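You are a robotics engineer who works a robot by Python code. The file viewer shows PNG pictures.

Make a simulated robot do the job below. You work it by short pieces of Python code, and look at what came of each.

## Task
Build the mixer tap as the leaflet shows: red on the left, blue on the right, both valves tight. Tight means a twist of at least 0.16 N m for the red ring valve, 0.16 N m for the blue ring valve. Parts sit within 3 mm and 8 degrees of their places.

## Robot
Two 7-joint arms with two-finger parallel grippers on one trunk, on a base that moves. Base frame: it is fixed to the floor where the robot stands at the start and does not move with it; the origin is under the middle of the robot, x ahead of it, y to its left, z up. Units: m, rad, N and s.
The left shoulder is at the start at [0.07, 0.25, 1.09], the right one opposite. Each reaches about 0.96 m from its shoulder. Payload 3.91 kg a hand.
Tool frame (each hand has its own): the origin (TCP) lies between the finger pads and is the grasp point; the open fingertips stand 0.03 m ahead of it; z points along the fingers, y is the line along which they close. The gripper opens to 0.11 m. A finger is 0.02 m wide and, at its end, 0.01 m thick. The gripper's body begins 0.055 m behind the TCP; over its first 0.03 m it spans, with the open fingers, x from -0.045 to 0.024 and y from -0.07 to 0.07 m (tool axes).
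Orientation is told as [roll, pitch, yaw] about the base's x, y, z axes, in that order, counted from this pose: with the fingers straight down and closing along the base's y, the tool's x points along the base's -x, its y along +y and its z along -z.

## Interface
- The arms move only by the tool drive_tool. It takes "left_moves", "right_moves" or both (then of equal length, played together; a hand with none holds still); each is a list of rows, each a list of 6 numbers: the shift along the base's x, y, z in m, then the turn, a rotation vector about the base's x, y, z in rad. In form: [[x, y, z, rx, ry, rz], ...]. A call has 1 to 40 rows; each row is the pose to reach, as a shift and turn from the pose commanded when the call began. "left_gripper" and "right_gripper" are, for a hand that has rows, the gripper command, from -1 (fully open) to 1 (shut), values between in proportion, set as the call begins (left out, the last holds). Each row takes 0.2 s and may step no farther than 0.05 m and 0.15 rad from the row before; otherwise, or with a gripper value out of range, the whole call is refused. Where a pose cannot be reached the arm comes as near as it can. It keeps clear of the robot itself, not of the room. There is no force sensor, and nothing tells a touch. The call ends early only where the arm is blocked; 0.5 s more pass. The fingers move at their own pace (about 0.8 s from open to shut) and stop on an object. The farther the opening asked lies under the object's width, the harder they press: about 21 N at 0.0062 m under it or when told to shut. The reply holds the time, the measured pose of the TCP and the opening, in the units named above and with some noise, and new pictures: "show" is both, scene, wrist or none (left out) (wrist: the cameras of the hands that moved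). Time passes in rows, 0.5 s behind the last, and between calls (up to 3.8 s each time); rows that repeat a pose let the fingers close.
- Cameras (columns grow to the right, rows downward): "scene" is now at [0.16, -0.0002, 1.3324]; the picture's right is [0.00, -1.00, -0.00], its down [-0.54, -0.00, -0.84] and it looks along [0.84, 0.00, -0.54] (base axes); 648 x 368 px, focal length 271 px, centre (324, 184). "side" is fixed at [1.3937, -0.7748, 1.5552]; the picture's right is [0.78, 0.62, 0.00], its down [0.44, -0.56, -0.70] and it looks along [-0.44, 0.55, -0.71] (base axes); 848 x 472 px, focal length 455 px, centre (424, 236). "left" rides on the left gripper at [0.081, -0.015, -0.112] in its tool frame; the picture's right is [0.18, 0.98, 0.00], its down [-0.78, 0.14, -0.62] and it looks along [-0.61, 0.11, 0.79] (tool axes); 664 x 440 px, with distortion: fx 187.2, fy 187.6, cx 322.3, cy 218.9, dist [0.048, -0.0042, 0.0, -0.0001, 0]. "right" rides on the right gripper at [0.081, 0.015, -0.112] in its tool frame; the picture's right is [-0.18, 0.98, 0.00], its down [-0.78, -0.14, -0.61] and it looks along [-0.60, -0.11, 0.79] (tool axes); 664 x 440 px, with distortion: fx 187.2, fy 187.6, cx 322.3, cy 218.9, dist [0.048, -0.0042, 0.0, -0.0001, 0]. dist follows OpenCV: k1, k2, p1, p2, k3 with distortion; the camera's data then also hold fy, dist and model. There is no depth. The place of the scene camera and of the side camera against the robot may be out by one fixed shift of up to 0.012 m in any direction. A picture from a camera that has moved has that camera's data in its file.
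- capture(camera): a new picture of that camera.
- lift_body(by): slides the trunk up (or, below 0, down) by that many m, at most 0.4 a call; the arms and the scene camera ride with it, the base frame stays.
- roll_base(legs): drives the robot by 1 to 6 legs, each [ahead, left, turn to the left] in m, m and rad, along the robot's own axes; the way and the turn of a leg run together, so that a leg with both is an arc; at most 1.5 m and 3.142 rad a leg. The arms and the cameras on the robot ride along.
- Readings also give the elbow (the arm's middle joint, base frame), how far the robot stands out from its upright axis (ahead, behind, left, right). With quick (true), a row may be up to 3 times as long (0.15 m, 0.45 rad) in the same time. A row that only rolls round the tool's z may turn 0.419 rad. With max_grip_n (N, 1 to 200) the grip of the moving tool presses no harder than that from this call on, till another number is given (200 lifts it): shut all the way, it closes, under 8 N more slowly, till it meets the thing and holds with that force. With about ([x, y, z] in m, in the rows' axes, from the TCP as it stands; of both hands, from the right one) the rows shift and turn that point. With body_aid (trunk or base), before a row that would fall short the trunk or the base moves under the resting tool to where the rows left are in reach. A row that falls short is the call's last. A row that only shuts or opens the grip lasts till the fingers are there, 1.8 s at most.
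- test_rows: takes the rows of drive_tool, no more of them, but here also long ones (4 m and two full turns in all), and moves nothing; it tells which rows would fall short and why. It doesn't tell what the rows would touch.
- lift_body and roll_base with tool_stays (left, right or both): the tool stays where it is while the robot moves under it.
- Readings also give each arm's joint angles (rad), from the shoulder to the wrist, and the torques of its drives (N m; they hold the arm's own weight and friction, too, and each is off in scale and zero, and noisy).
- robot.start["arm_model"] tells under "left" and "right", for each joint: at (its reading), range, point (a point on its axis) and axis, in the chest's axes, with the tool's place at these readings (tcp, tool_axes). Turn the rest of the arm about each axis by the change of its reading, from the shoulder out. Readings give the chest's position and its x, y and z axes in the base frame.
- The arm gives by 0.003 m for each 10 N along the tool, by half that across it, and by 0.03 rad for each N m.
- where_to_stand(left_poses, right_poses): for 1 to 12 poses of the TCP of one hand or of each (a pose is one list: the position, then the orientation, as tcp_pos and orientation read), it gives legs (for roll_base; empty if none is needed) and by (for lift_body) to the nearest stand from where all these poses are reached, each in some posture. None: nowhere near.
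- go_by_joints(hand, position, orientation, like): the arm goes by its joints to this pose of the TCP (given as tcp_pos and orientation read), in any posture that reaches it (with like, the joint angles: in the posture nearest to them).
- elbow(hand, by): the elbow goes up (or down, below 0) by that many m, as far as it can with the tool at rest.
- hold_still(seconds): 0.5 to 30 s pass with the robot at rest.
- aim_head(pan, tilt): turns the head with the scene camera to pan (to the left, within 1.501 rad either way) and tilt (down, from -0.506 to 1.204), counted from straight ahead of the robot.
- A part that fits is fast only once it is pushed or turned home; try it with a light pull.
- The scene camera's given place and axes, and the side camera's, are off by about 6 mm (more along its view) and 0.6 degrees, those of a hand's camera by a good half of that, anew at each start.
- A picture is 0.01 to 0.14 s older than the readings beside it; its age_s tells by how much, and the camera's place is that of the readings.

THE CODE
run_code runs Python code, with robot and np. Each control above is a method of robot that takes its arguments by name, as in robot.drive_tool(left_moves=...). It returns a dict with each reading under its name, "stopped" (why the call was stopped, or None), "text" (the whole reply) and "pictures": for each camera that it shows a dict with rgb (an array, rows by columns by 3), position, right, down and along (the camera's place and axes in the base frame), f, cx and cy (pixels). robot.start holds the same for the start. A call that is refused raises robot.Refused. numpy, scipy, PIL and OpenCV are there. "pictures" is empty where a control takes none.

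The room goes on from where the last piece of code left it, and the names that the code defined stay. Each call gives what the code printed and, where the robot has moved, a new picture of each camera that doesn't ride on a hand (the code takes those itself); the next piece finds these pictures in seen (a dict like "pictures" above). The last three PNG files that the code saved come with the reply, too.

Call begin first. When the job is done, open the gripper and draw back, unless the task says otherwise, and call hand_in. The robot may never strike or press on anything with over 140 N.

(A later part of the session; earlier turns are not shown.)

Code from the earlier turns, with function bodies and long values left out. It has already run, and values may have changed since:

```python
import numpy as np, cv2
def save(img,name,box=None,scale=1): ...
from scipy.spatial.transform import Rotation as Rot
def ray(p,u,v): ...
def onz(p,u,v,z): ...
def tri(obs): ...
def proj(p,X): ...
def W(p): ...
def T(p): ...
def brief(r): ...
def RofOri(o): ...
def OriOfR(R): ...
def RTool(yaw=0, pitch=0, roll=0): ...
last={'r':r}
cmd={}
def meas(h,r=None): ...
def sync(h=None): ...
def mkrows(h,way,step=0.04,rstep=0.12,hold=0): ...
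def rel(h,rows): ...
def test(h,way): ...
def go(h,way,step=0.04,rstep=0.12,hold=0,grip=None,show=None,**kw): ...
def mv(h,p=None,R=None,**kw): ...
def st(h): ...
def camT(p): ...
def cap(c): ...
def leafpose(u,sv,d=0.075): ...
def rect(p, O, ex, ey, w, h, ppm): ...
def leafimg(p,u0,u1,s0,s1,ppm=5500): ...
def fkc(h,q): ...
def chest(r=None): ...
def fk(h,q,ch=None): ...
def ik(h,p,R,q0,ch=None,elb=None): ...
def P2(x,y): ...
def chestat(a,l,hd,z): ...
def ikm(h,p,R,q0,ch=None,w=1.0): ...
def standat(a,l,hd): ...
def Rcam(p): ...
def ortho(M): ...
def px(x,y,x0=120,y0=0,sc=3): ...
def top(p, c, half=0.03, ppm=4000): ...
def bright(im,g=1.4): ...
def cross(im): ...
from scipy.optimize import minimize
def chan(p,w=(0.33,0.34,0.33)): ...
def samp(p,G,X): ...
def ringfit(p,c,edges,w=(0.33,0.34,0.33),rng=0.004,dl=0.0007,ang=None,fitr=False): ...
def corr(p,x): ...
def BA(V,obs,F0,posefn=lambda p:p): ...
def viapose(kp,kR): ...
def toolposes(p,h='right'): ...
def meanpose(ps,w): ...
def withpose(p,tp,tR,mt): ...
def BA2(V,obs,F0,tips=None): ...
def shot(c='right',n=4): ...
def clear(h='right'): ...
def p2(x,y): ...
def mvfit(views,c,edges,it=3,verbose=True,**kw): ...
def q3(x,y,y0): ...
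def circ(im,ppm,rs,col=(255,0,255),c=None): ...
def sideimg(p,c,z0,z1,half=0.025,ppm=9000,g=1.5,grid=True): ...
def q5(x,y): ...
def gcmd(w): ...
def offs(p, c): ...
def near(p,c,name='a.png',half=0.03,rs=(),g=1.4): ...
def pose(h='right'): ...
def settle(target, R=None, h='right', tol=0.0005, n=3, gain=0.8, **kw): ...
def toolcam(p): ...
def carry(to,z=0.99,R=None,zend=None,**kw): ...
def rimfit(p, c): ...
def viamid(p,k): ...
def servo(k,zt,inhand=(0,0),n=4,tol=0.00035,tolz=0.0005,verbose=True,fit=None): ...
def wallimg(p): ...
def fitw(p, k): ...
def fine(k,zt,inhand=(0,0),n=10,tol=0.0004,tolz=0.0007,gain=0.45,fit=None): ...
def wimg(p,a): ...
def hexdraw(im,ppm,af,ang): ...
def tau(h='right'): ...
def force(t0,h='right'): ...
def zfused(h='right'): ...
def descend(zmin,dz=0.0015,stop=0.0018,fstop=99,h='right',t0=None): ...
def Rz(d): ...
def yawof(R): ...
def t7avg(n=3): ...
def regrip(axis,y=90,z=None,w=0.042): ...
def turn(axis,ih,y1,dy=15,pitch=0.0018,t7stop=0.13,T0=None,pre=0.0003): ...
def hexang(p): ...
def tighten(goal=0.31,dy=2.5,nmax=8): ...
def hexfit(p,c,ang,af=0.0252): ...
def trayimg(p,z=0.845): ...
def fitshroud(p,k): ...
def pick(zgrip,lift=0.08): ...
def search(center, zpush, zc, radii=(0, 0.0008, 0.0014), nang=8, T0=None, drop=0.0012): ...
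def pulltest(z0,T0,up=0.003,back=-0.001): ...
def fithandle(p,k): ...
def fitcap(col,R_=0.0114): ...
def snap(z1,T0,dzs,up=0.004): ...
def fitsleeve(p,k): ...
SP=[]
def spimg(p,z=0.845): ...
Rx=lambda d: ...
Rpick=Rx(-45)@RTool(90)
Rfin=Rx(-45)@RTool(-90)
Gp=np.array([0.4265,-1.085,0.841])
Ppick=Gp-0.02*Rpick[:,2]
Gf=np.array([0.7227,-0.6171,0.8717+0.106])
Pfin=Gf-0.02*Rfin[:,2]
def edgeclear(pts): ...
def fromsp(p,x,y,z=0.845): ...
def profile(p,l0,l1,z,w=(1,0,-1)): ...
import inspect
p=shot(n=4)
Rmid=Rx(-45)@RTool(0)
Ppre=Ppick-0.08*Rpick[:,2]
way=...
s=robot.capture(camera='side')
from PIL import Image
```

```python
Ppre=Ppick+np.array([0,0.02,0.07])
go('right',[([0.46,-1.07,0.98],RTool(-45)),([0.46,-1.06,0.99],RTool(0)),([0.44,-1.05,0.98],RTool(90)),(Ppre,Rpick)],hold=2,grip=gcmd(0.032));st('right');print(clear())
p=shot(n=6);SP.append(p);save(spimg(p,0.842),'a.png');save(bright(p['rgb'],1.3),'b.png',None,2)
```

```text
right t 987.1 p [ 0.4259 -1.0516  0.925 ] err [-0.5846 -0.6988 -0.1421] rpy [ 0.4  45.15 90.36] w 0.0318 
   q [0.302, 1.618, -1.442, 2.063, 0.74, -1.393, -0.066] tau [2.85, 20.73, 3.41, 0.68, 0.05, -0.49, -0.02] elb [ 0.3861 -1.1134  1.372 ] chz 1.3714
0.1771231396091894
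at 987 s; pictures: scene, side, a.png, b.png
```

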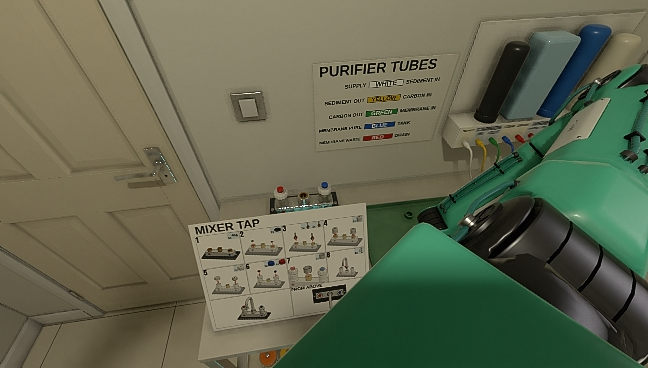

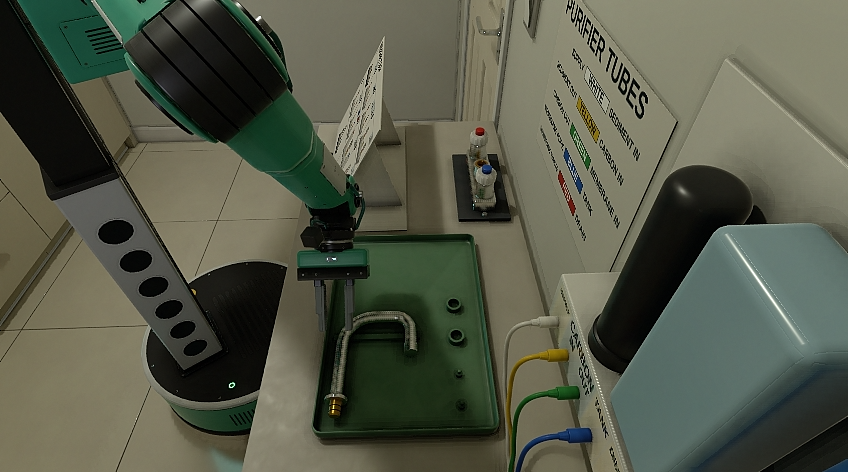

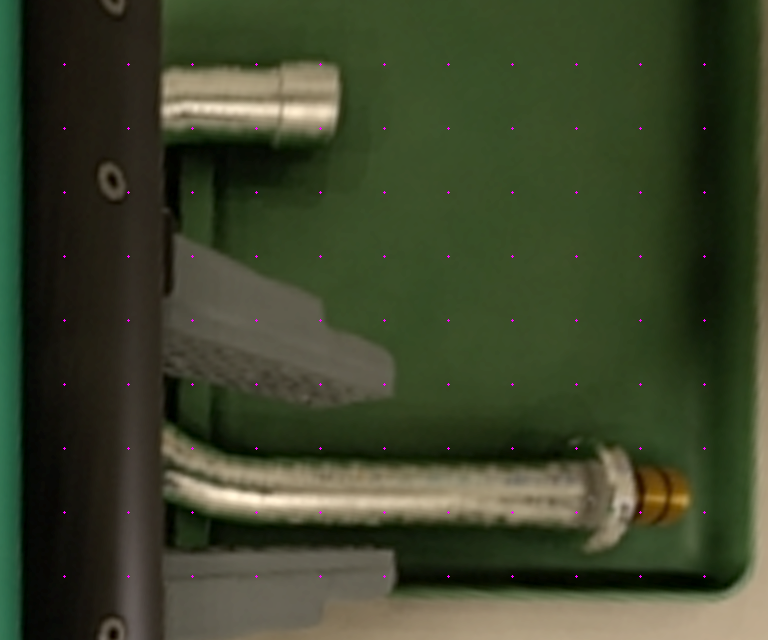

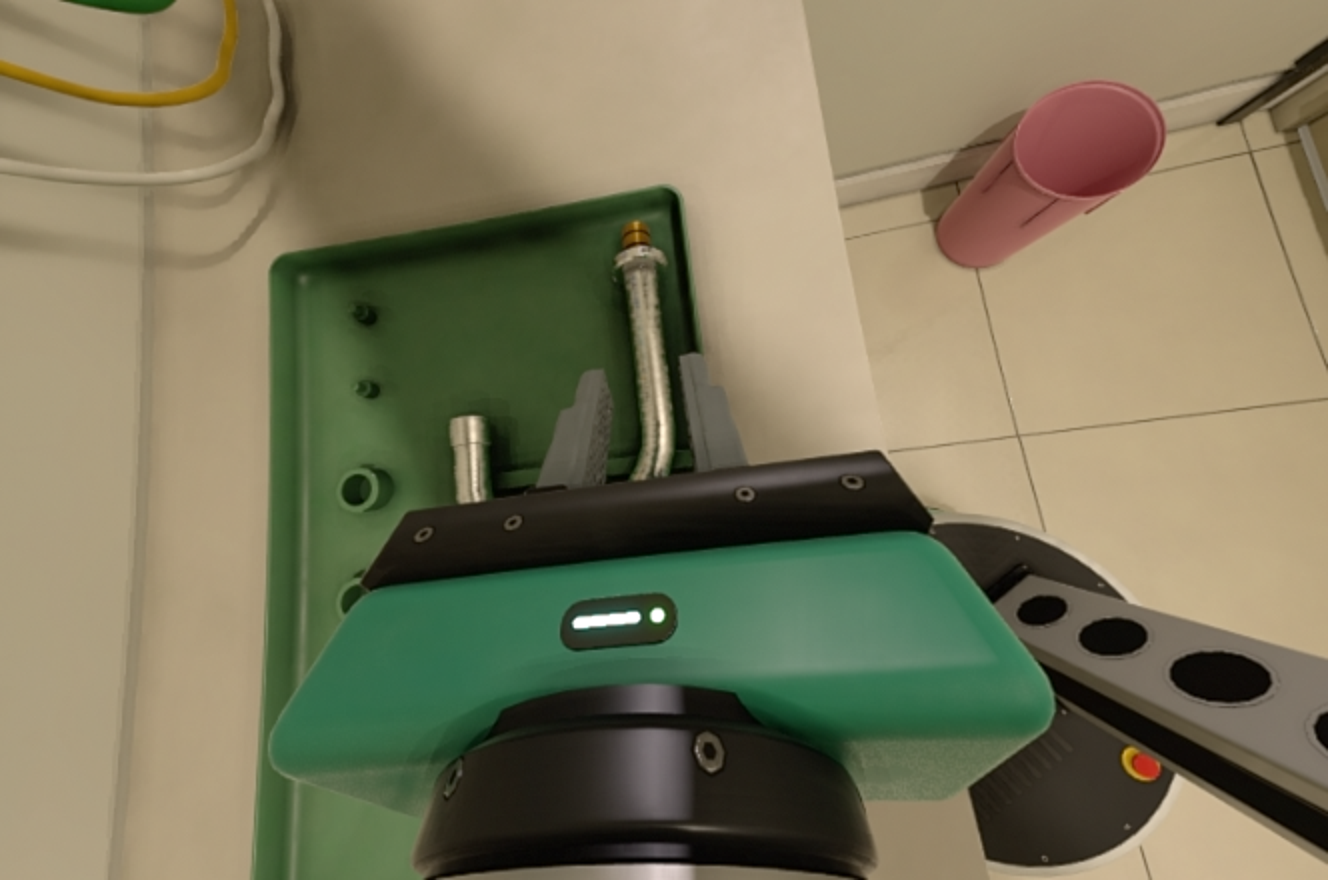

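```python
Rp=Rz(-0.9)@Rpick
Pp=Gp-0.02*Rp[:,2]+[0.0002,0,0.0003]
mv('right',Pp+[0,0,0.035],Rp,grip=gcmd(0.029),hold=2,step=0.015);st('right')
T0=tau()
p1=shot(n=4)
mv('right',Pp+[0,0,0.015],step=0.005,hold=1);print(force(T0).round(1));st('right')
mv('right',Pp+[0,0,0.005],step=0.004,hold=1);print(force(T0).round(1));st('right')
mv('right',Pp,step=0.003,hold=2);print(force(T0).round(1));st('right')
p=shot(n=6);SP.append(p);save(spimg(p,0.842),'a.png');save(bright(p['rgb'],1.3),'b.png',(200,30,460,270),4)
```

```text
right t 988.2 p [ 0.4255 -1.0716  0.8907] err [-1.416  -0.7313  0.2579] rpy [ 0.   45.21 89.16] w 0.0295 
   q [0.267, 1.564, -1.466, 1.958, 0.719, -1.323, -0.049] tau [2.41, 20.78, 3.07, 0.41, 0.05, -0.46, -0.01] elb [ 0.3928 -1.1108  1.3504] chz 1.3714
[-0.   0.  -0.8]
right t 989.3 p [ 0.4266 -1.0716  0.8699] err [-0.3531 -0.7186 -0.5421] rpy [-0.   45.09 89.16] w 0.0295 
   q [0.257, 1.517, -1.47, 1.908, 0.709, -1.312, -0.042] tau [2.47, 21.15, 2.93, 0.57, 0.0, -0.57, -0.01] elb [ 0.3934 -1.1095  1.3335] chz 1.3714
[ 0.1  0.5 -0.7]
right t 990.2 p [ 0.4254 -1.07    0.8601] err [-1.4731  0.8956 -0.3421] rpy [-0.   45.09 89.16] w 0.0295 
   q [0.251, 1.494, -1.473, 1.883, 0.702, -1.306, -0.038] tau [2.18, 21.64, 2.47, 0.73, -0.04, -0.59, 0.04] elb [ 0.395  -1.1025  1.3235] chz 1.3714
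[ 0.1  0.3 -0.6]
right t 991.1 p [ 0.4251 -1.0708  0.8551] err [-1.8295  0.0164 -0.3421] rpy [-0.   45.09 89.16] w 0.0295 
   q [0.25, 1.484, -1.473, 1.869, 0.7, -1.304, -0.038] tau [2.49, 21.46, 2.59, 0.63, 0.01, -0.56, 0.05] elb [ 0.3951 -1.1051  1.3211] chz 1.3714
at 991 s; pictures: scene, side, a.png, b.png
```

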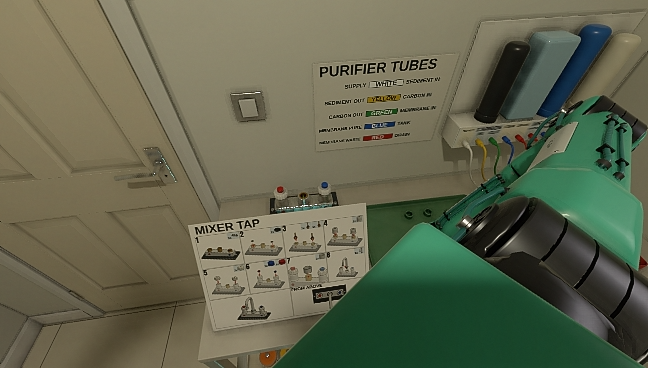

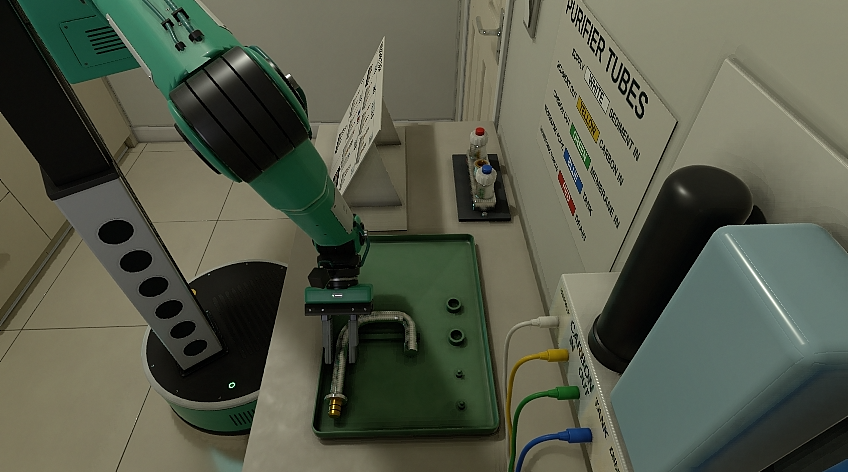

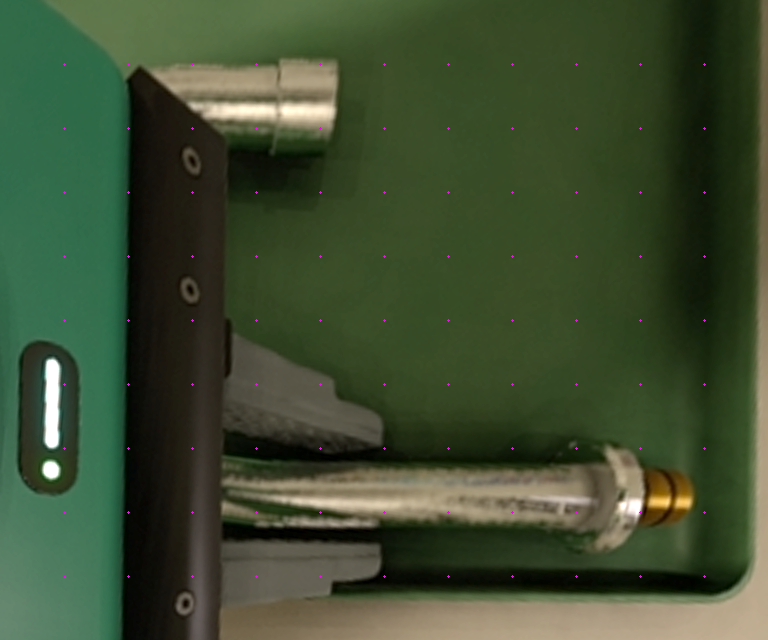

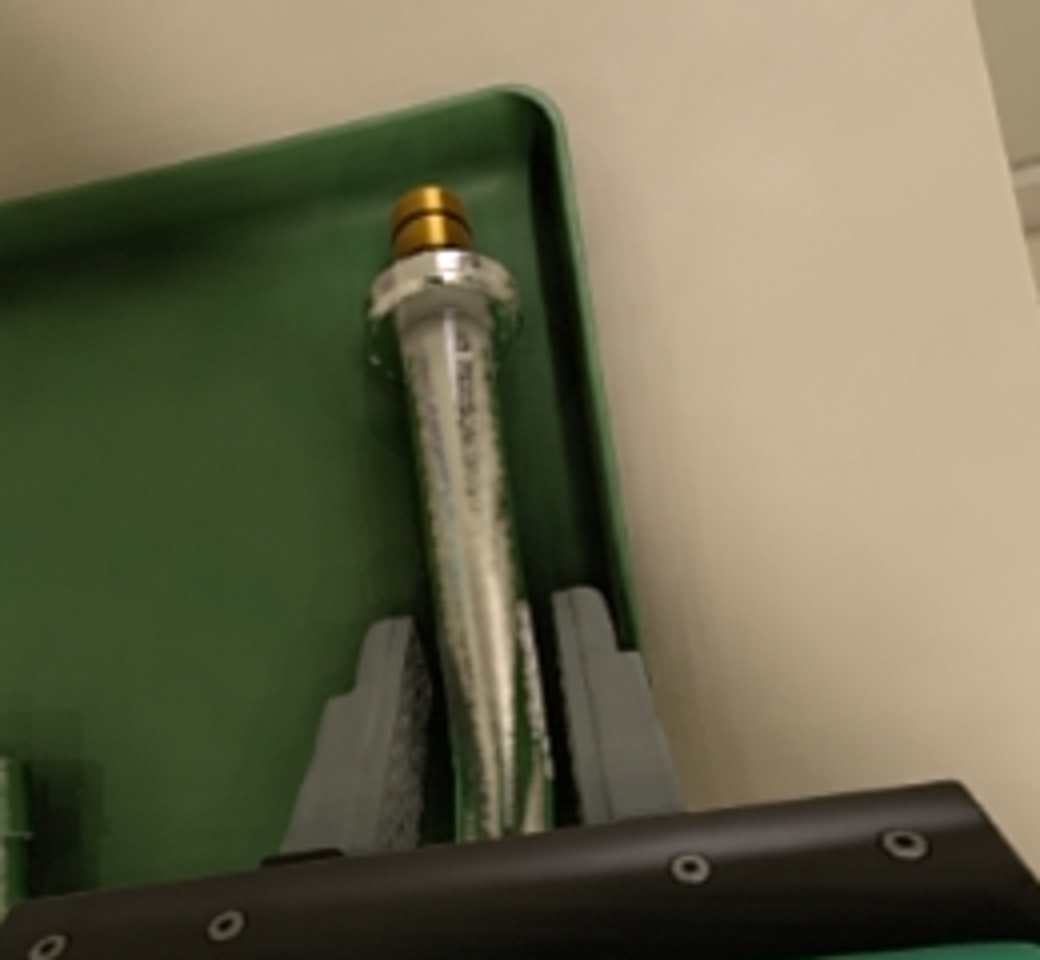

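```python
mv('right',cmd['right'][0]+[0.0005,0,0],hold=1)
mv('right',grip=1,hold=7,max_grip_n=6)
mv('right',grip=1,hold=3,max_grip_n=200);st('right')
pg=shot(n=6);T0=tau()
mv('right',cmd['right'][0]+[0,0,0.015],step=0.004,hold=2);st('right');print(force(T0).round(1))
pl=shot(n=6)
a=bright(pg['rgb'],1.3)[30:270,150:460];b=bright(pl['rgb'],1.3)[30:270,150:460]
save(np.hstack([a,b]),'a.png',None,2.5)
```

```text
right t 995.1 p [ 0.4268 -1.0707  0.855 ] err [-0.6377  0.1495 -0.4421] rpy [ 0.23 45.21 89.27] w 0.0196 
   q [0.251, 1.484, -1.471, 1.866, 0.707, -1.302, -0.047] tau [2.91, 21.43, 2.93, 0.42, 0.08, -0.45, -0.11] elb [ 0.3951 -1.1051  1.3211] chz 1.3714
right t 996.4 p [ 0.4266 -1.0715  0.8703] err [-0.7881 -0.6425 -0.1421] rpy [ 0.57 45.21 89.56] w 0.0196 
   q [0.255, 1.517, -1.464, 1.904, 0.717, -1.312, -0.054] tau [2.91, 21.52, 2.78, 0.26, -0.02, -0.84, 0.07] elb [ 0.393  -1.1075  1.3292] chz 1.3714
[-0.2  0.6 -1.7]
at 996 s; pictures: scene, side, a.png
```

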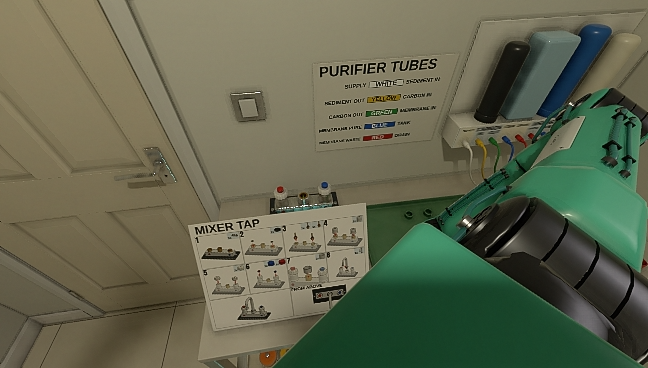

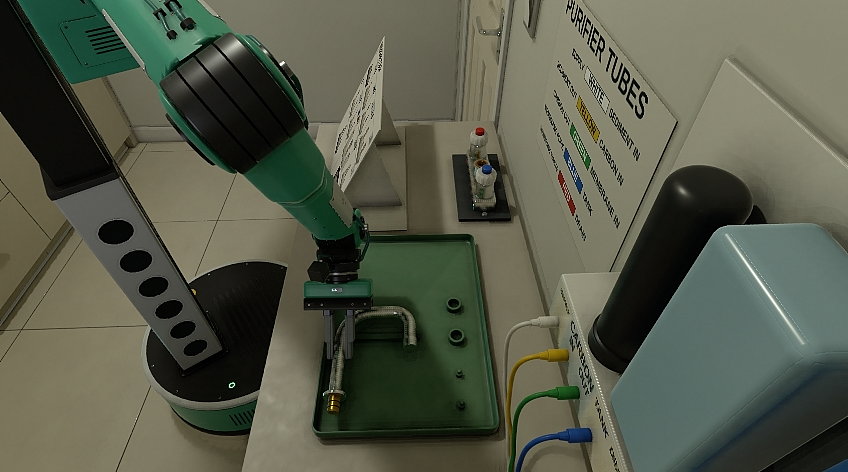

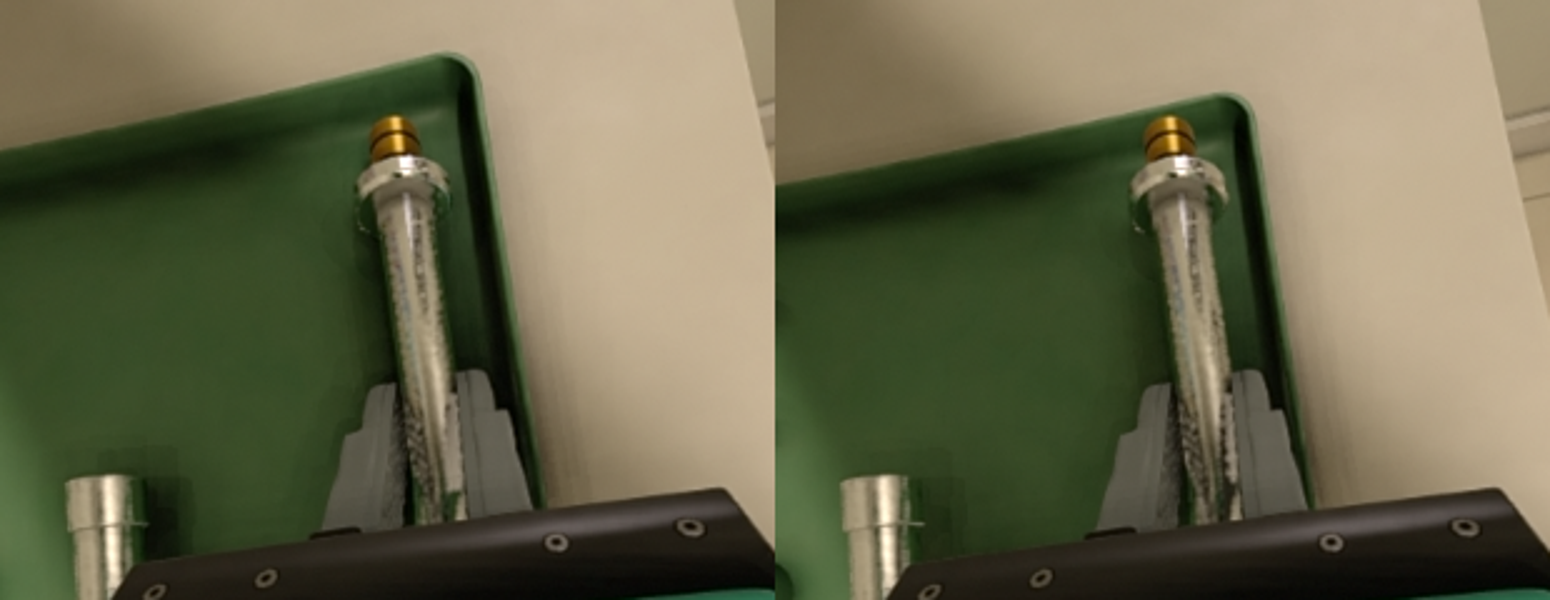

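```python
mv('right',cmd['right'][0]+[0,0,0.06],step=0.015)
mv('right',[0.50,-1.04,1.04],Rpick,step=0.025,hold=1);st('right');print(clear())
go('right',[(None,Rx(-45)@RTool(45)),(None,Rmid)],rstep=0.10,hold=1);st('right');print(clear())
pm=shot(n=3)
s=robot.capture(camera='side')['pictures']['side']['rgb']
go('right',[(None,Rx(-45)@RTool(-45)),(None,Rfin)],rstep=0.10,hold=2);st('right');print(clear())
pf=shot(n=6)
a=bright(pm['rgb'],1.3)[30:270,150:460];b=bright(pf['rgb'],1.3)[30:270,150:460]
save(np.hstack([a,b]),'a.png',None,2.5);save(s,'b.png')
```

```text
right t 999.4 p [ 0.4997 -1.0404  1.0402] err [-0.2719 -0.4277  0.2   ] rpy [ 0.17 45.32 90.31] w 0.0196 
   q [0.452, 1.799, -1.269, 2.126, 0.949, -1.518, -0.333] tau [3.07, 20.78, 5.7, -0.79, -0.38, -0.64, 0.13] elb [ 0.3598 -1.1291  1.4393] chz 1.3727
0.17001193194198627
right t 1003.3 p [ 0.5004 -1.0414  1.0395] err [ 0.3697 -1.3702 -0.5   ] rpy [-45.03   0.17   0.12] w 0.0196 
   q [0.552, 1.794, -1.349, 2.124, 0.939, -1.531, 1.22] tau [2.45, 20.48, 6.1, -0.25, -0.33, -0.78, 0.03] elb [ 0.3553 -1.1295  1.4343] chz 1.3727
0.17063863386656683
right t 1007.0 p [ 0.4998 -1.0413  1.0394] err [-0.2053 -1.2736 -0.6   ] rpy [  0.06 -44.69 -89.6 ] w 0.0196 
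   q [0.682, 1.798, -1.454, 2.131, 0.927, -1.552, 2.766] tau [2.65, 18.34, 6.3, -0.48, -0.18, -0.71, -0.07] elb [ 0.3428 -1.1349  1.4268] chz 1.3699
0.17131491684098046
at 1007 s; pictures: scene, side, a.png, b.png
```

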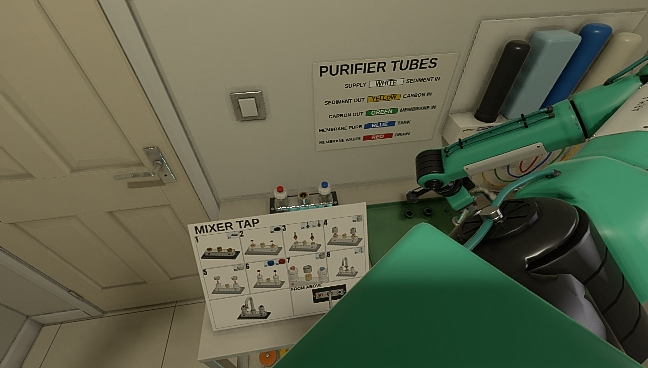

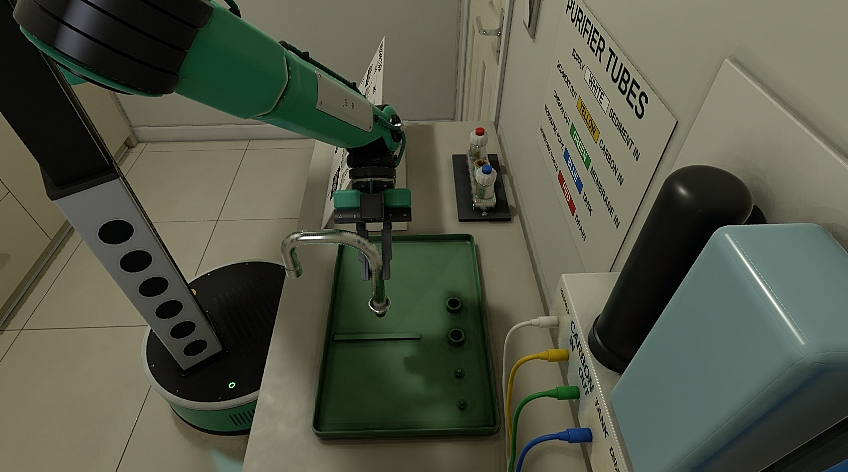

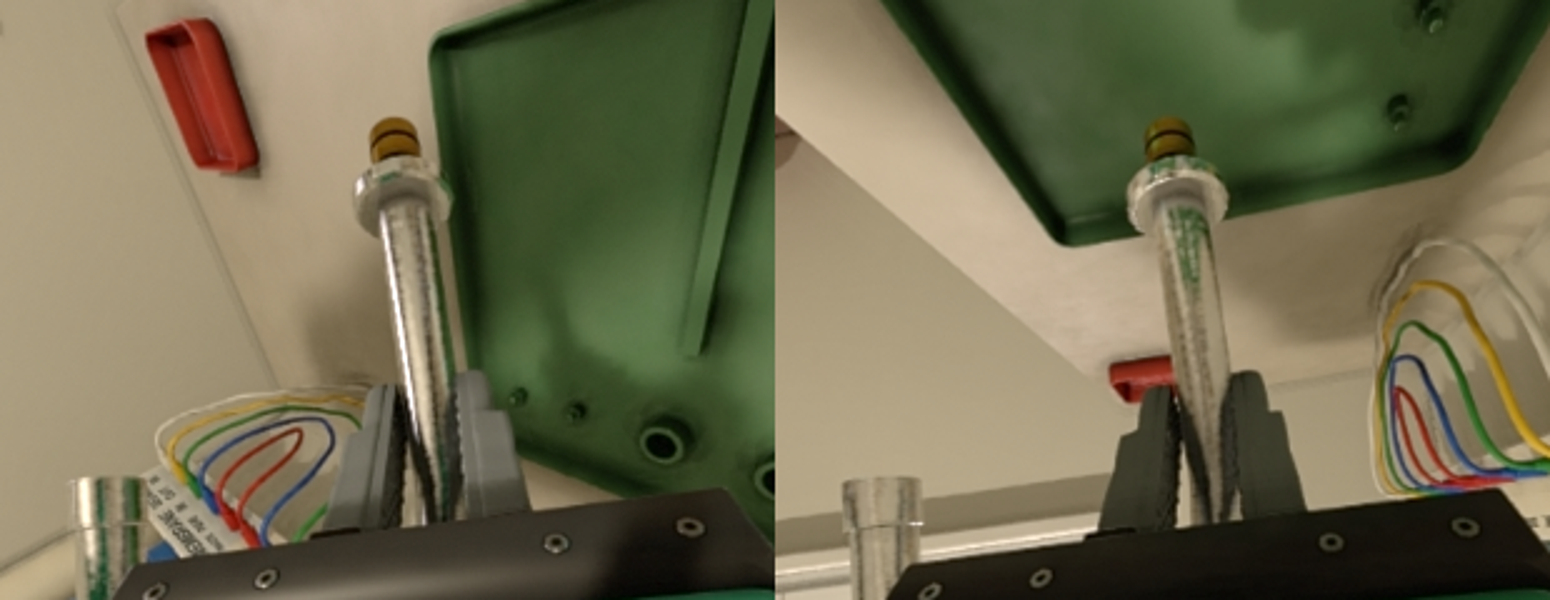

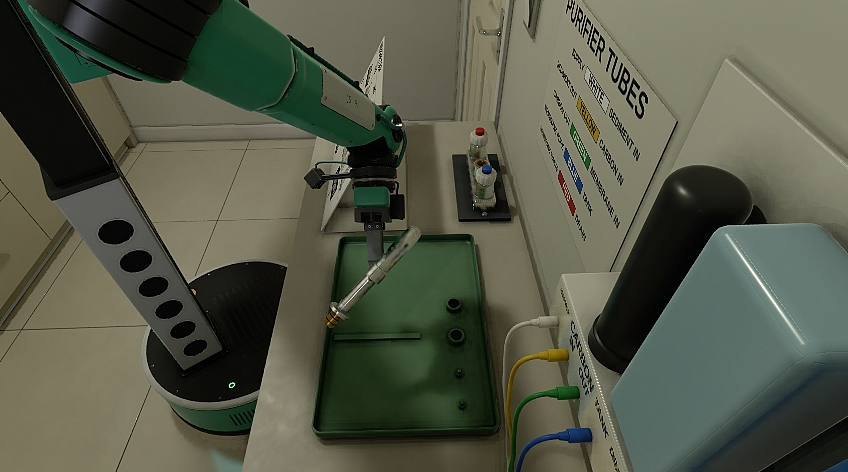

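```python
ims=[]
for q in SP+[pg]:
    im=np.ascontiguousarray(bright(top(q,[0.4255,-1.175,0.8415],0.025,7000),1.4))
    ims.append(cross(im)); print(q['position'])
while len(ims)%4: ims.append(np.zeros_like(ims[0]))
save(np.vstack([np.hstack(ims[i:i+4]) for i in range(0,len(ims),4)]),'a.png')
```

```text
[ 0.4462 -1.0845  1.1071]
[ 0.3866 -1.1342  1.0474]
[ 0.3852 -1.0247  1.0479]
[ 0.4547 -1.116   1.0471]
[ 0.4747 -1.017   1.0664]
[ 0.4113 -1.027   1.0676]
[ 0.4109 -1.0462  0.9976]
[ 0.4128 -1.0459  0.9977]
at 1007 s; pictures: a.png
```

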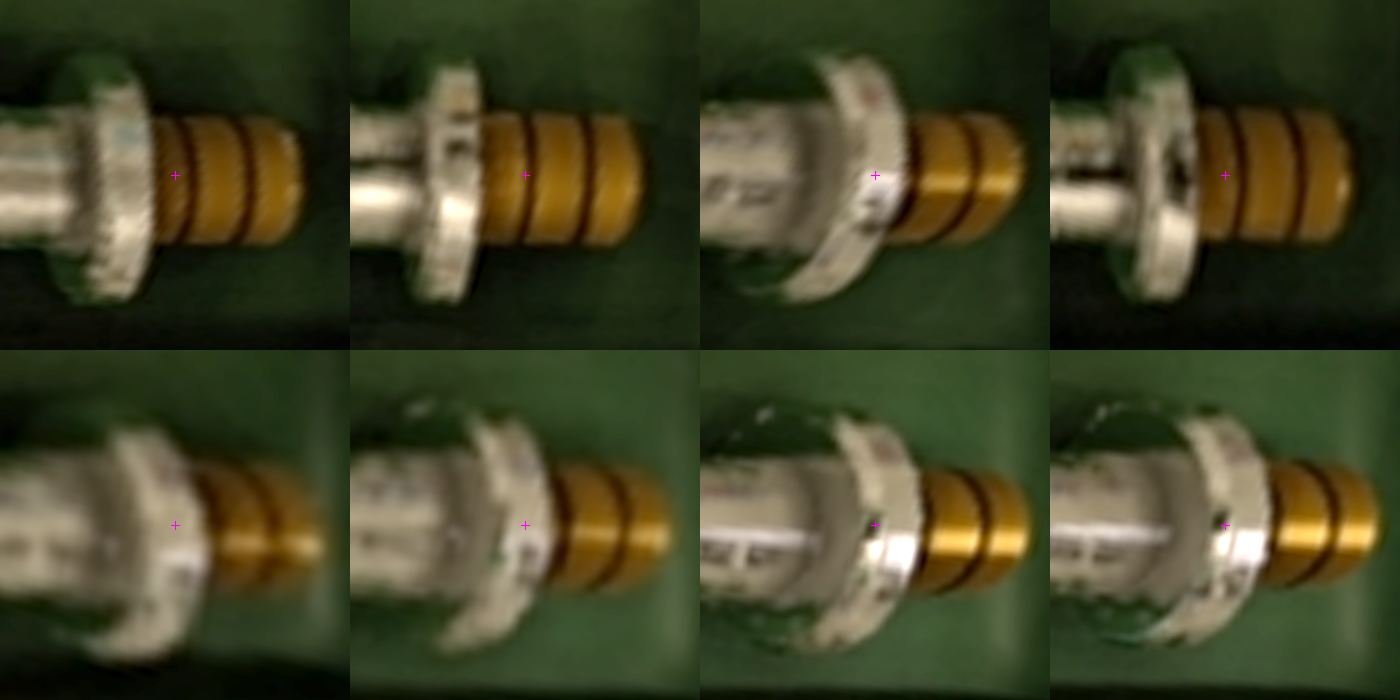

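```python
def ringpts(c,r,ax,cam,span=65,n=27):
    ax=np.asarray(ax,float);u=cam-c;u-=ax*(u@ax);u/=np.linalg.norm(u);v=np.cross(ax,u)
    th=np.radians(np.linspace(-span,span,n));return c+r*(np.cos(th)[:,None]*u+np.sin(th)[:,None]*v),u,v
def plugscore(q,c,r,ax):
    Rr=q['rgb'][...,0].astype(np.float32);G=np.sqrt(Rr+5)
    X,u,v=ringpts(c,r,ax,q['position']);ax=np.asarray(ax,float)
    s0=samp(q,G,X);s1=0.5*(samp(q,G,X+ax*0.002)+samp(q,G,X-ax*0.002))
    dark=np.mean(s1-s0)
    # silhouette: brass inside, not brass outside
    B=np.sqrt(np.clip(q['rgb'][...,0].astype(np.float32)-0.8*q['rgb'][...,1],0,None)+2)
    d=q['position']-c;dd=np.linalg.norm(d-ax*(d@ax));ph=np.arccos(r/dd);e=0
    for sg in(1,-1):
        n=np.cos(ph)*u+sg*np.sin(ph)*v
        Y=c+np.array([-0.004,-0.003,0.002,0.003,0.004,0.005])[:,None]*ax
        e+=np.mean(samp(q,B,Y+n*(r-0.0007))-samp(q,B,Y+n*(r+0.0007)))
    return dark+0.5*e
ax0=Rz(-0.9)@np.array([0,1.,0])
def fitplug(views,x0,ax,fix=None):
    f=lambda x:-np.mean([plugscore(q,x[:3]/1000,x[3]/1000,ax) for q in views])
    o=minimize(f,x0,method='Nelder-Mead',options={'xatol':0.01,'fatol':1e-5,'initial_simplex':np.vstack([x0,x0+0.6*np.eye(4)])});return o.x,-o.fun
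x0=np.array([425,-1182.5,841.5,9.])
print(fitplug(SP,x0,ax0))
for sub in ([0,1,2,3],[1,3,5,6],[1,2,3,6],[0,1,3,4,5,6]): print(sub,fitplug([SP[i] for i in sub],x0,ax0))
xs,_=fitplug(SP,x0,ax0)
# per-view residuals at fixed z and radius
for q in SP+[pg]:
    f=lambda x:-plugscore(q,np.array([x[0],x[1],xs[2]])/1000,xs[3]/1000,ax0)
    o=minimize(f,xs[:2],method='Nelder-Mead',options={'initial_simplex':np.vstack([xs[:2],xs[:2]+0.5*np.eye(2)])});print(o.x-xs[:2],-o.fun)
```

```text
(array([  424.951 , -1182.3464,   841.7852,     9.0119]), np.float64(2.947350025177002))
[0, 1, 2, 3] (array([  424.9936, -1182.407 ,   841.4385,     9.0623]), np.float64(3.413479804992676))
[1, 3, 5, 6] (array([  424.9655, -1182.3703,   841.9178,     8.9669]), np.float64(3.122133731842041))
[1, 2, 3, 6] (array([  424.9717, -1182.3842,   841.6759,     8.9959]), np.float64(3.3150579929351807))
[0, 1, 3, 4, 5, 6] (array([  424.9369, -1182.3264,   841.9298,     8.9938]), np.float64(2.9305026531219482))
[-0.1496  0.0452] 3.715826988220215
[-0.1445  0.3194] 4.286524772644043
[-0.0248  0.2648] 3.142667770385742
[ 0.6927 -0.4345] 3.297055721282959
[0.5583 0.0447] 1.4699598550796509
[ 0.1464 -0.3542] 2.3756279945373535
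[-0.2307 -0.0189] 3.3798024654388428
[0.6874 0.1602] 3.3382468223571777
at 1007 s; pictures: none, as the robot has not moved
```

```python
xs=np.array([424.95,-1182.35,841.7,9.0])
f=lambda x:-plugscore(pg,np.array([x[0],x[1],xs[2]])/1000,0.009,ax0)
o=minimize(f,xs[:2],method='Nelder-Mead',options={'initial_simplex':np.vstack([xs[:2],xs[:2]+0.5*np.eye(2)])})
Oring=pg['R'].T@(np.array([*o.x,xs[2]])/1000-pg['P']);AXt=pg['R'].T@ax0
print('oring tool',Oring*1000,'axis tool',AXt,'-> fin',Rfin@Oring*1000,Rfin@AXt)
def inhand(q):
    c=q['P']+q['R']@Oring;ax=q['R']@AXt;_,u,v=ringpts(c,0.009,ax,q['position'])
    f=lambda x:-plugscore(q,c+(x[0]*u+x[1]*v)/1000,0.009,ax)
    o=minimize(f,[0,0],method='Nelder-Mead',options={'initial_simplex':np.vstack([[0,0],0.5*np.eye(2)])})
    return o.x,-o.fun,c+(o.x[0]*u+o.x[1]*v)/1000
for q in(pg,pl,pm,pf):print(inhand(q))
way=[([0.56,-1.02,1.09],Rfin),([0.70,-0.93,1.09],Rfin),([0.705,-0.74,1.09],Rfin)]
print(test('right',way+[([0.7227,-0.603,1.09],Rfin),(Pfin,Rfin)]))
for w in way:
    go('right',[w],step=0.025);st('right');print(clear())
    if last['r']['stopped']:break
```

```text
oring tool [68.8605 -0.156  88.9207] axis tool [-0.7044  0.0002 -0.7098] -> fin [  -0.156   -14.1847 -111.5682] [0.0002 0.0038 1.    ]
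(array([-0.0012,  0.0001]), np.float64(3.3412370681762695), array([ 0.4256, -1.1823,  0.8417]))
(array([-0.0276,  0.0127]), np.float64(3.406010150909424), array([ 0.4256, -1.1832,  0.8566]))
(array([-0.1003, -0.0331]), np.float64(1.6077980995178223), array([ 0.4314, -1.1042,  0.977 ]))
(array([-0.0334,  0.5036]), np.float64(2.304110050201416), array([ 0.4992, -1.0543,  0.9279]))
every row is in reach
right t 1008.3 p [ 0.5595 -1.0196  1.089 ] err [-0.4901  0.4491 -1.    ] rpy [ -0.06 -44.69 -89.6 ] w 0.0196 
   q [0.756, 1.765, -1.293, 2.049, 1.016, -1.698, 2.602] tau [3.99, 17.94, 7.61, -0.95, -0.45, -0.65, 0.0] elb [ 0.352  -1.1294  1.4166] chz 1.3699
0.1963177628396847
right t 1010.3 p [ 0.6993 -0.9302  1.0891] err [-0.6951 -0.2428 -0.9   ] rpy [ -0.06 -44.69 -89.6 ] w 0.0196 
   q [0.902, 1.365, -1.164, 1.635, 0.911, -1.923, 2.398] tau [12.7, 15.2, 9.43, -0.24, -0.43, -0.51, 0.02] elb [ 0.4493 -1.0562  1.3189] chz 1.3726
0.23162556216994165
right t 1012.4 p [ 0.7033 -0.7407  1.0903] err [-1.7458 -0.6926  0.3   ] rpy [  0.06 -44.69 -89.66] w 0.0196 
   q [1.381, 0.997, -1.669, 1.513, 1.14, -2.012, 2.67] tau [21.06, 4.06, 9.42, -1.18, -0.31, -0.65, -0.06] elb [ 0.5319 -0.9217  1.328 ] chz 1.3721
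0.22074948519816237
at 1012 s; pictures: scene, side
```

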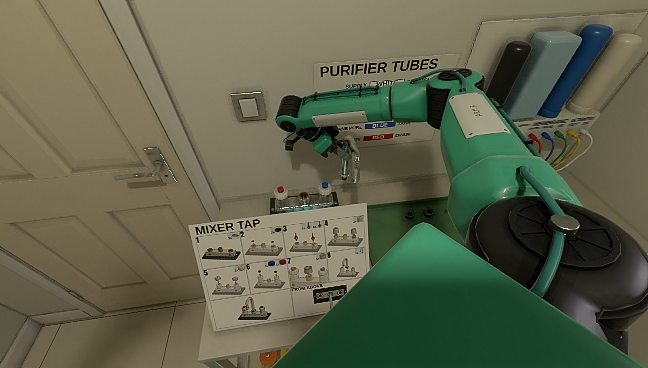

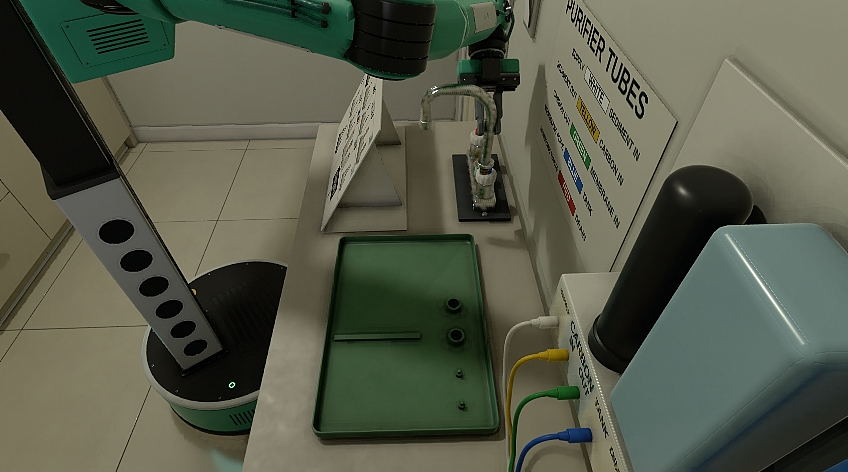

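```python
s=shot('side',n=3)
save(bright(s['rgb'],1.3),'b.png',(400,0,580,150),6)
p_,R_,pts,axs=fk('right',last['r']['right_joint angles']);print(pts,axs)
for uv in[(513,12),(511,25),(520,70)]:
    o,d=ray(s,*uv);print(uv,[ (o+d*(l-o[1])/d[1]).round(3) for l in(-0.606,-0.68)])
print(proj(s,pts[5]),proj(s,[0.81,-0.535,1.135]),proj(s,[0.827,-0.535,1.135]))
```

```text
[[ 0.1137 -0.7248  1.3723]
 [ 0.1567 -0.787   1.3724]
 [ 0.2667 -0.8335  1.3601]
 [ 0.5302 -0.9239  1.3263]
 [ 0.596  -0.8288  1.2939]
 [ 0.6978 -0.6081  1.2288]
 [ 0.6983 -0.6466  1.1896]] [[ 0.5689 -0.8224 -0.0006]
 [-0.155  -0.1065 -0.9822]
 [ 0.9162 -0.3873 -0.1025]
 [ 0.1904  0.1958  0.962 ]
 [ 0.4047  0.8771 -0.2586]
 [ 0.8922 -0.3167  0.322 ]
 [ 0.0085 -0.701  -0.7131]]
(513, 12) [array([ 0.756, -0.606,  1.244]), array([ 0.739, -0.68 ,  1.27 ])]
(511, 25) [array([ 0.755, -0.606,  1.221]), array([ 0.739, -0.68 ,  1.249])]
(520, 70) [array([ 0.786, -0.606,  1.131]), array([ 0.767, -0.68 ,  1.167])]
[481.4923  21.5551] [525.2354  53.1899] [533.0834  53.0647]
at 1012 s; pictures: b.png
```

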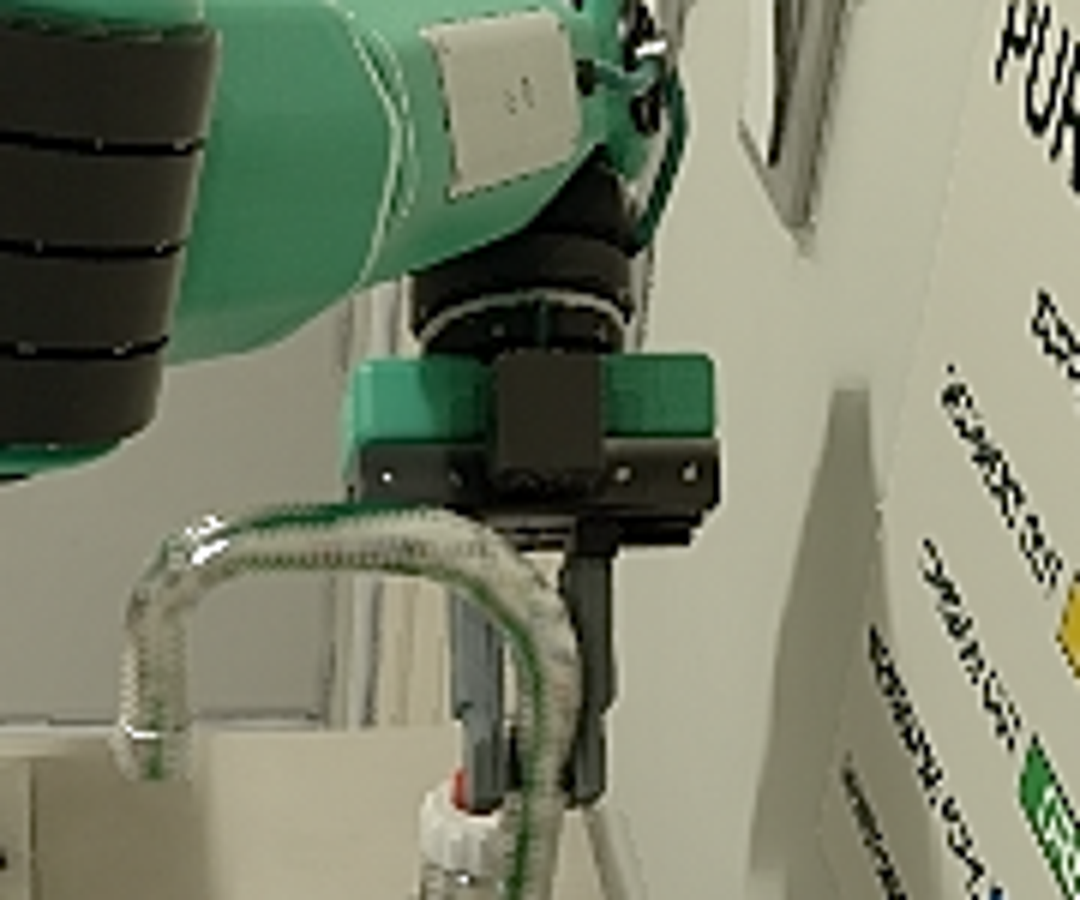

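```python
DOt=pg['R'].T@(Rz(-0.9)@np.array([1.,0,0]))
Mt=np.c_[DOt,np.cross(AXt,DOt),AXt]
dw=Rz(-0.9)@np.array([-1.,0,0]);Mw=np.c_[dw,np.cross([0,0,1],dw),[0,0,1]]
Rf=Mw@Mt.T;print(np.degrees(OriOfR(Rf)),np.degrees(OriOfR(Rfin)))
FOOTt=Oring-0.0085*AXt
def Pfor(foot,R=None): return np.asarray(foot)-(Rf if R is None else R)@FOOTt
Sm=np.array([0.7228,-0.6171,0.8937])
print(Pfor(Sm))
mv('right',Pfor([0.712,-0.6171,0.968]),Rf,step=0.02,hold=1);st('right');print(clear())
mv('right',Pfor([*Sm[:2],0.95]),step=0.01,hold=2);st('right')
pa=shot(n=6)
mv('right',Pfor([*Sm[:2],0.914]),step=0.01,hold=2);st('right');print(clear())
pb=shot(n=6)
for q in(pa,pb):print(inhand(q),q['P']+q['R']@FOOTt,q['R']@AXt)
a=bright(pa['rgb'],1.3)[0:160,230:400];b=bright(pb['rgb'],1.3)[0:160,230:400]
save(np.hstack([a,b]),'a.png',None,5)
```

```text
[  0.0197 -44.7829 -90.6725] [ -0. -45. -90.]
[ 0.7231 -0.6033  1.0138]
right t 1014.5 p [ 0.7115 -0.6036  1.0878] err [-0.7389 -0.3021 -0.3212] rpy [  0.   -44.75 -90.63] w 0.0196 
   q [1.485, 0.66, -1.831, 1.234, 1.321, -1.979, 2.752] tau [28.25, 1.06, 9.1, -2.04, -0.27, -0.89, -0.01] elb [ 0.5554 -0.7896  1.3426] chz 1.3751
0.23735167420607015
right t 1016.1 p [ 0.7224 -0.6025  1.0703] err [-0.7052  0.8343  0.1788] rpy [  0.   -44.75 -90.63] w 0.0196 
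   q [1.482, 0.625, -1.899, 1.161, 1.344, -1.909, 2.726] tau [28.44, 2.25, 7.88, -2.36, -0.33, -0.87, -0.08] elb [ 0.5546 -0.7772  1.3465] chz 1.3783
right t 1017.4 p [ 0.7219 -0.6033  1.0353] err [-1.1376  0.02    1.1788] rpy [  0.11 -44.81 -90.63] w 0.0196 
   q [1.422, 0.6, -1.895, 1.108, 1.319, -1.864, 2.724] tau [27.69, 2.62, 7.66, -2.21, -0.25, -0.72, 0.0] elb [ 0.5534 -0.7687  1.3196] chz 1.3783
0.2092836704344786
(array([ 0.0086, -0.1221]), np.float64(1.4826399087905884), array([ 0.7226, -0.6167,  0.9589])) [ 0.7225 -0.6167  0.9504] [-0.0009 -0.0009  1.    ]
(array([ 0.0041, -0.3701]), np.float64(1.483888030052185), array([ 0.7228, -0.6171,  0.9229])) [ 0.7224 -0.617   0.9144] [-0.0013 -0.0009  1.    ]
at 1017 s; pictures: scene, side, a.png
```

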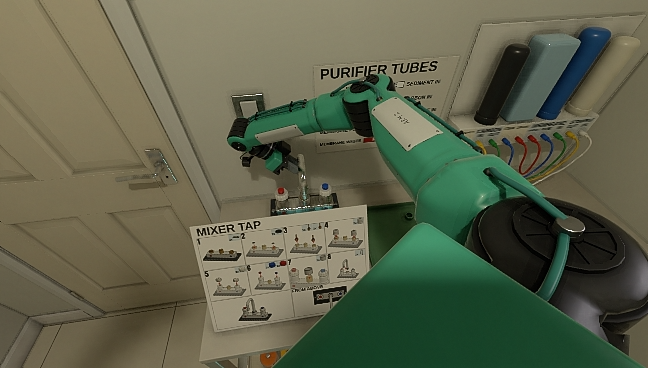

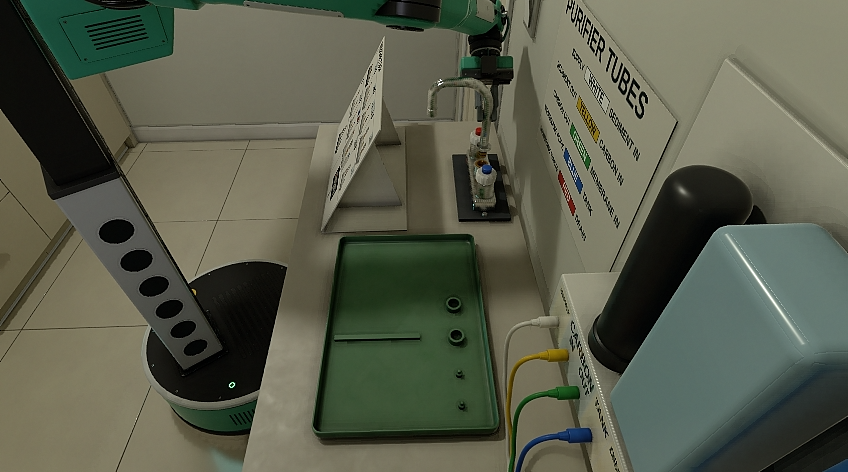

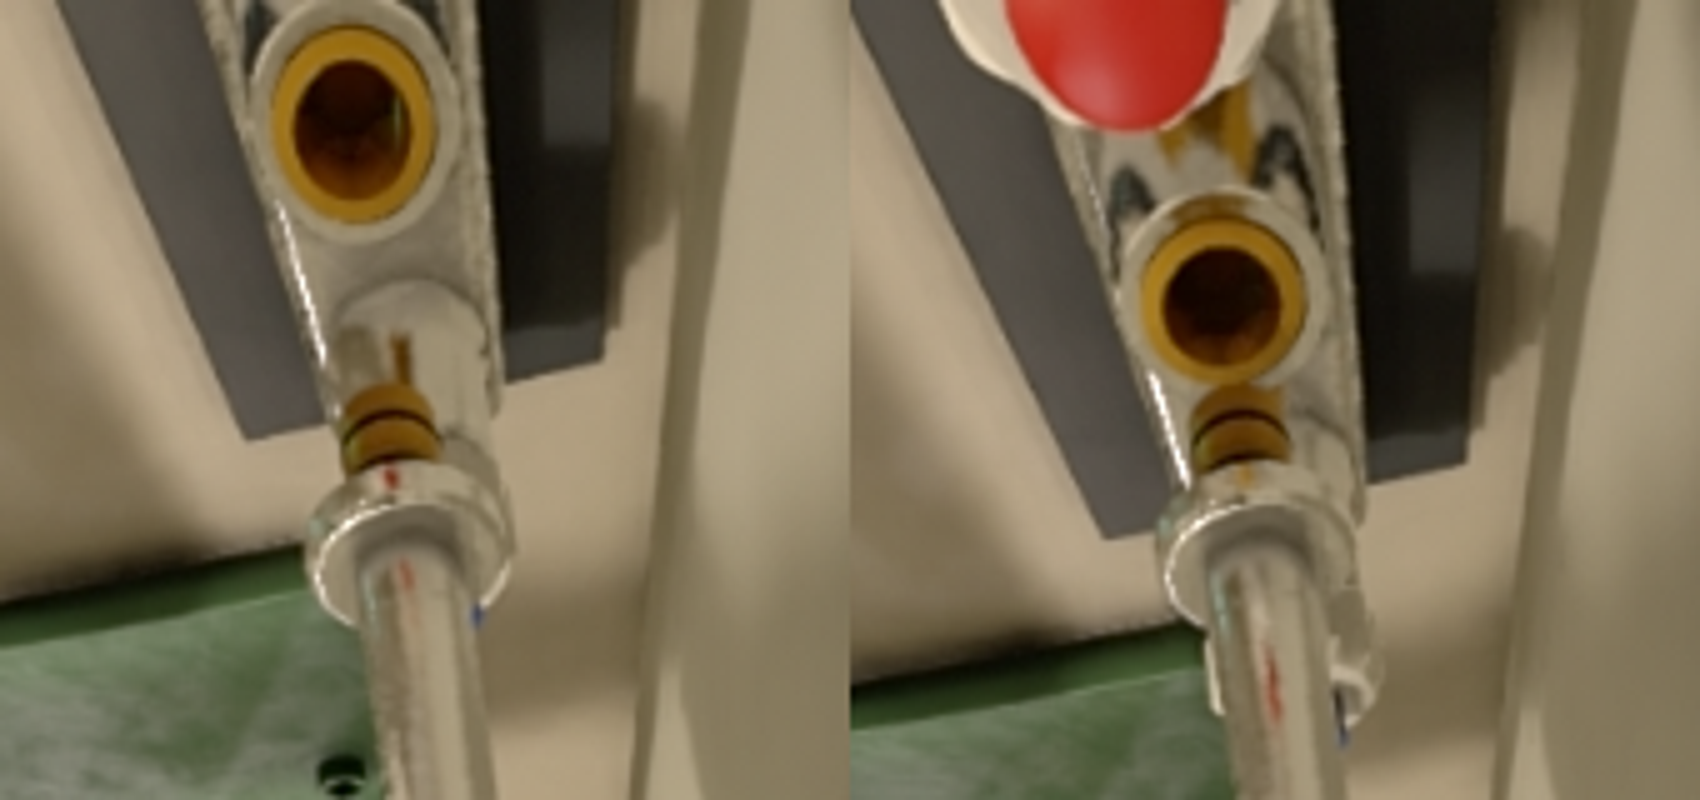

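```python
ims=[]
for q in(pa,pb):
    for z in(0.8927,0.8937,0.8947):
        c,s_,rr=ringfit(q,[*Sm[:2],z],[(0.0108,1)],w=(0.5,0.5,0),fitr=True);print(z,c,s_,rr,'foot-sock',((q['P']+q['R']@FOOTt)-c)*1000)
    ims.append(circ(cross(bright(top(q,Sm,0.03,10000),1.3)),10000,(0.0108,0.015)))
save(np.hstack(ims),'a.png')
ca=ringfit(pa,Sm,[(0.0108,1)],w=(0.5,0.5,0),fitr=True)[0];cb=ringfit(pb,Sm,[(0.0108,1)],w=(0.5,0.5,0),fitr=True)[0]
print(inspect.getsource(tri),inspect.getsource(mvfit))
```

```text
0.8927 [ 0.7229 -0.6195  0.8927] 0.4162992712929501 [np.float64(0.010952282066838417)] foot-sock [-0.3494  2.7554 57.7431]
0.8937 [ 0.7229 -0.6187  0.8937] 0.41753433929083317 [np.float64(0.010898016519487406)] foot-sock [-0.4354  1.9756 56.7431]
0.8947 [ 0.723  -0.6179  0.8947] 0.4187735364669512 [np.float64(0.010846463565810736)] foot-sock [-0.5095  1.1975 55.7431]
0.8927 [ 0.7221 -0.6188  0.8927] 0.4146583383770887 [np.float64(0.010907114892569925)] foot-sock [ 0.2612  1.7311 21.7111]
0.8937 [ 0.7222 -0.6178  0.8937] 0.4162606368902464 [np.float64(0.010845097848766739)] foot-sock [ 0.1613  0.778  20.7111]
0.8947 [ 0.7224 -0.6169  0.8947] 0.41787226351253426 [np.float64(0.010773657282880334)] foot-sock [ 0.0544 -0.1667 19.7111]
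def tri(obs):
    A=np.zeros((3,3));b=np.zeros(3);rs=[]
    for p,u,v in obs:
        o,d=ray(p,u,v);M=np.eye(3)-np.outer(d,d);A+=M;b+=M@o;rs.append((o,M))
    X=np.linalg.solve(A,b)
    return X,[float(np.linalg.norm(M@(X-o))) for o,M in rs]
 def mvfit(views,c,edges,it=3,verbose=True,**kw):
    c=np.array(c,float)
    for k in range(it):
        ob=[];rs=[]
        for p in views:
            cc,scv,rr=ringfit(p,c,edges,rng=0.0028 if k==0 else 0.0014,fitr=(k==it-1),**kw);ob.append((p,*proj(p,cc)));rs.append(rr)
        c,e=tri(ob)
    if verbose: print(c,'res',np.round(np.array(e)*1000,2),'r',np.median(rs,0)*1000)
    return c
at 1017 s; pictures: a.png
```

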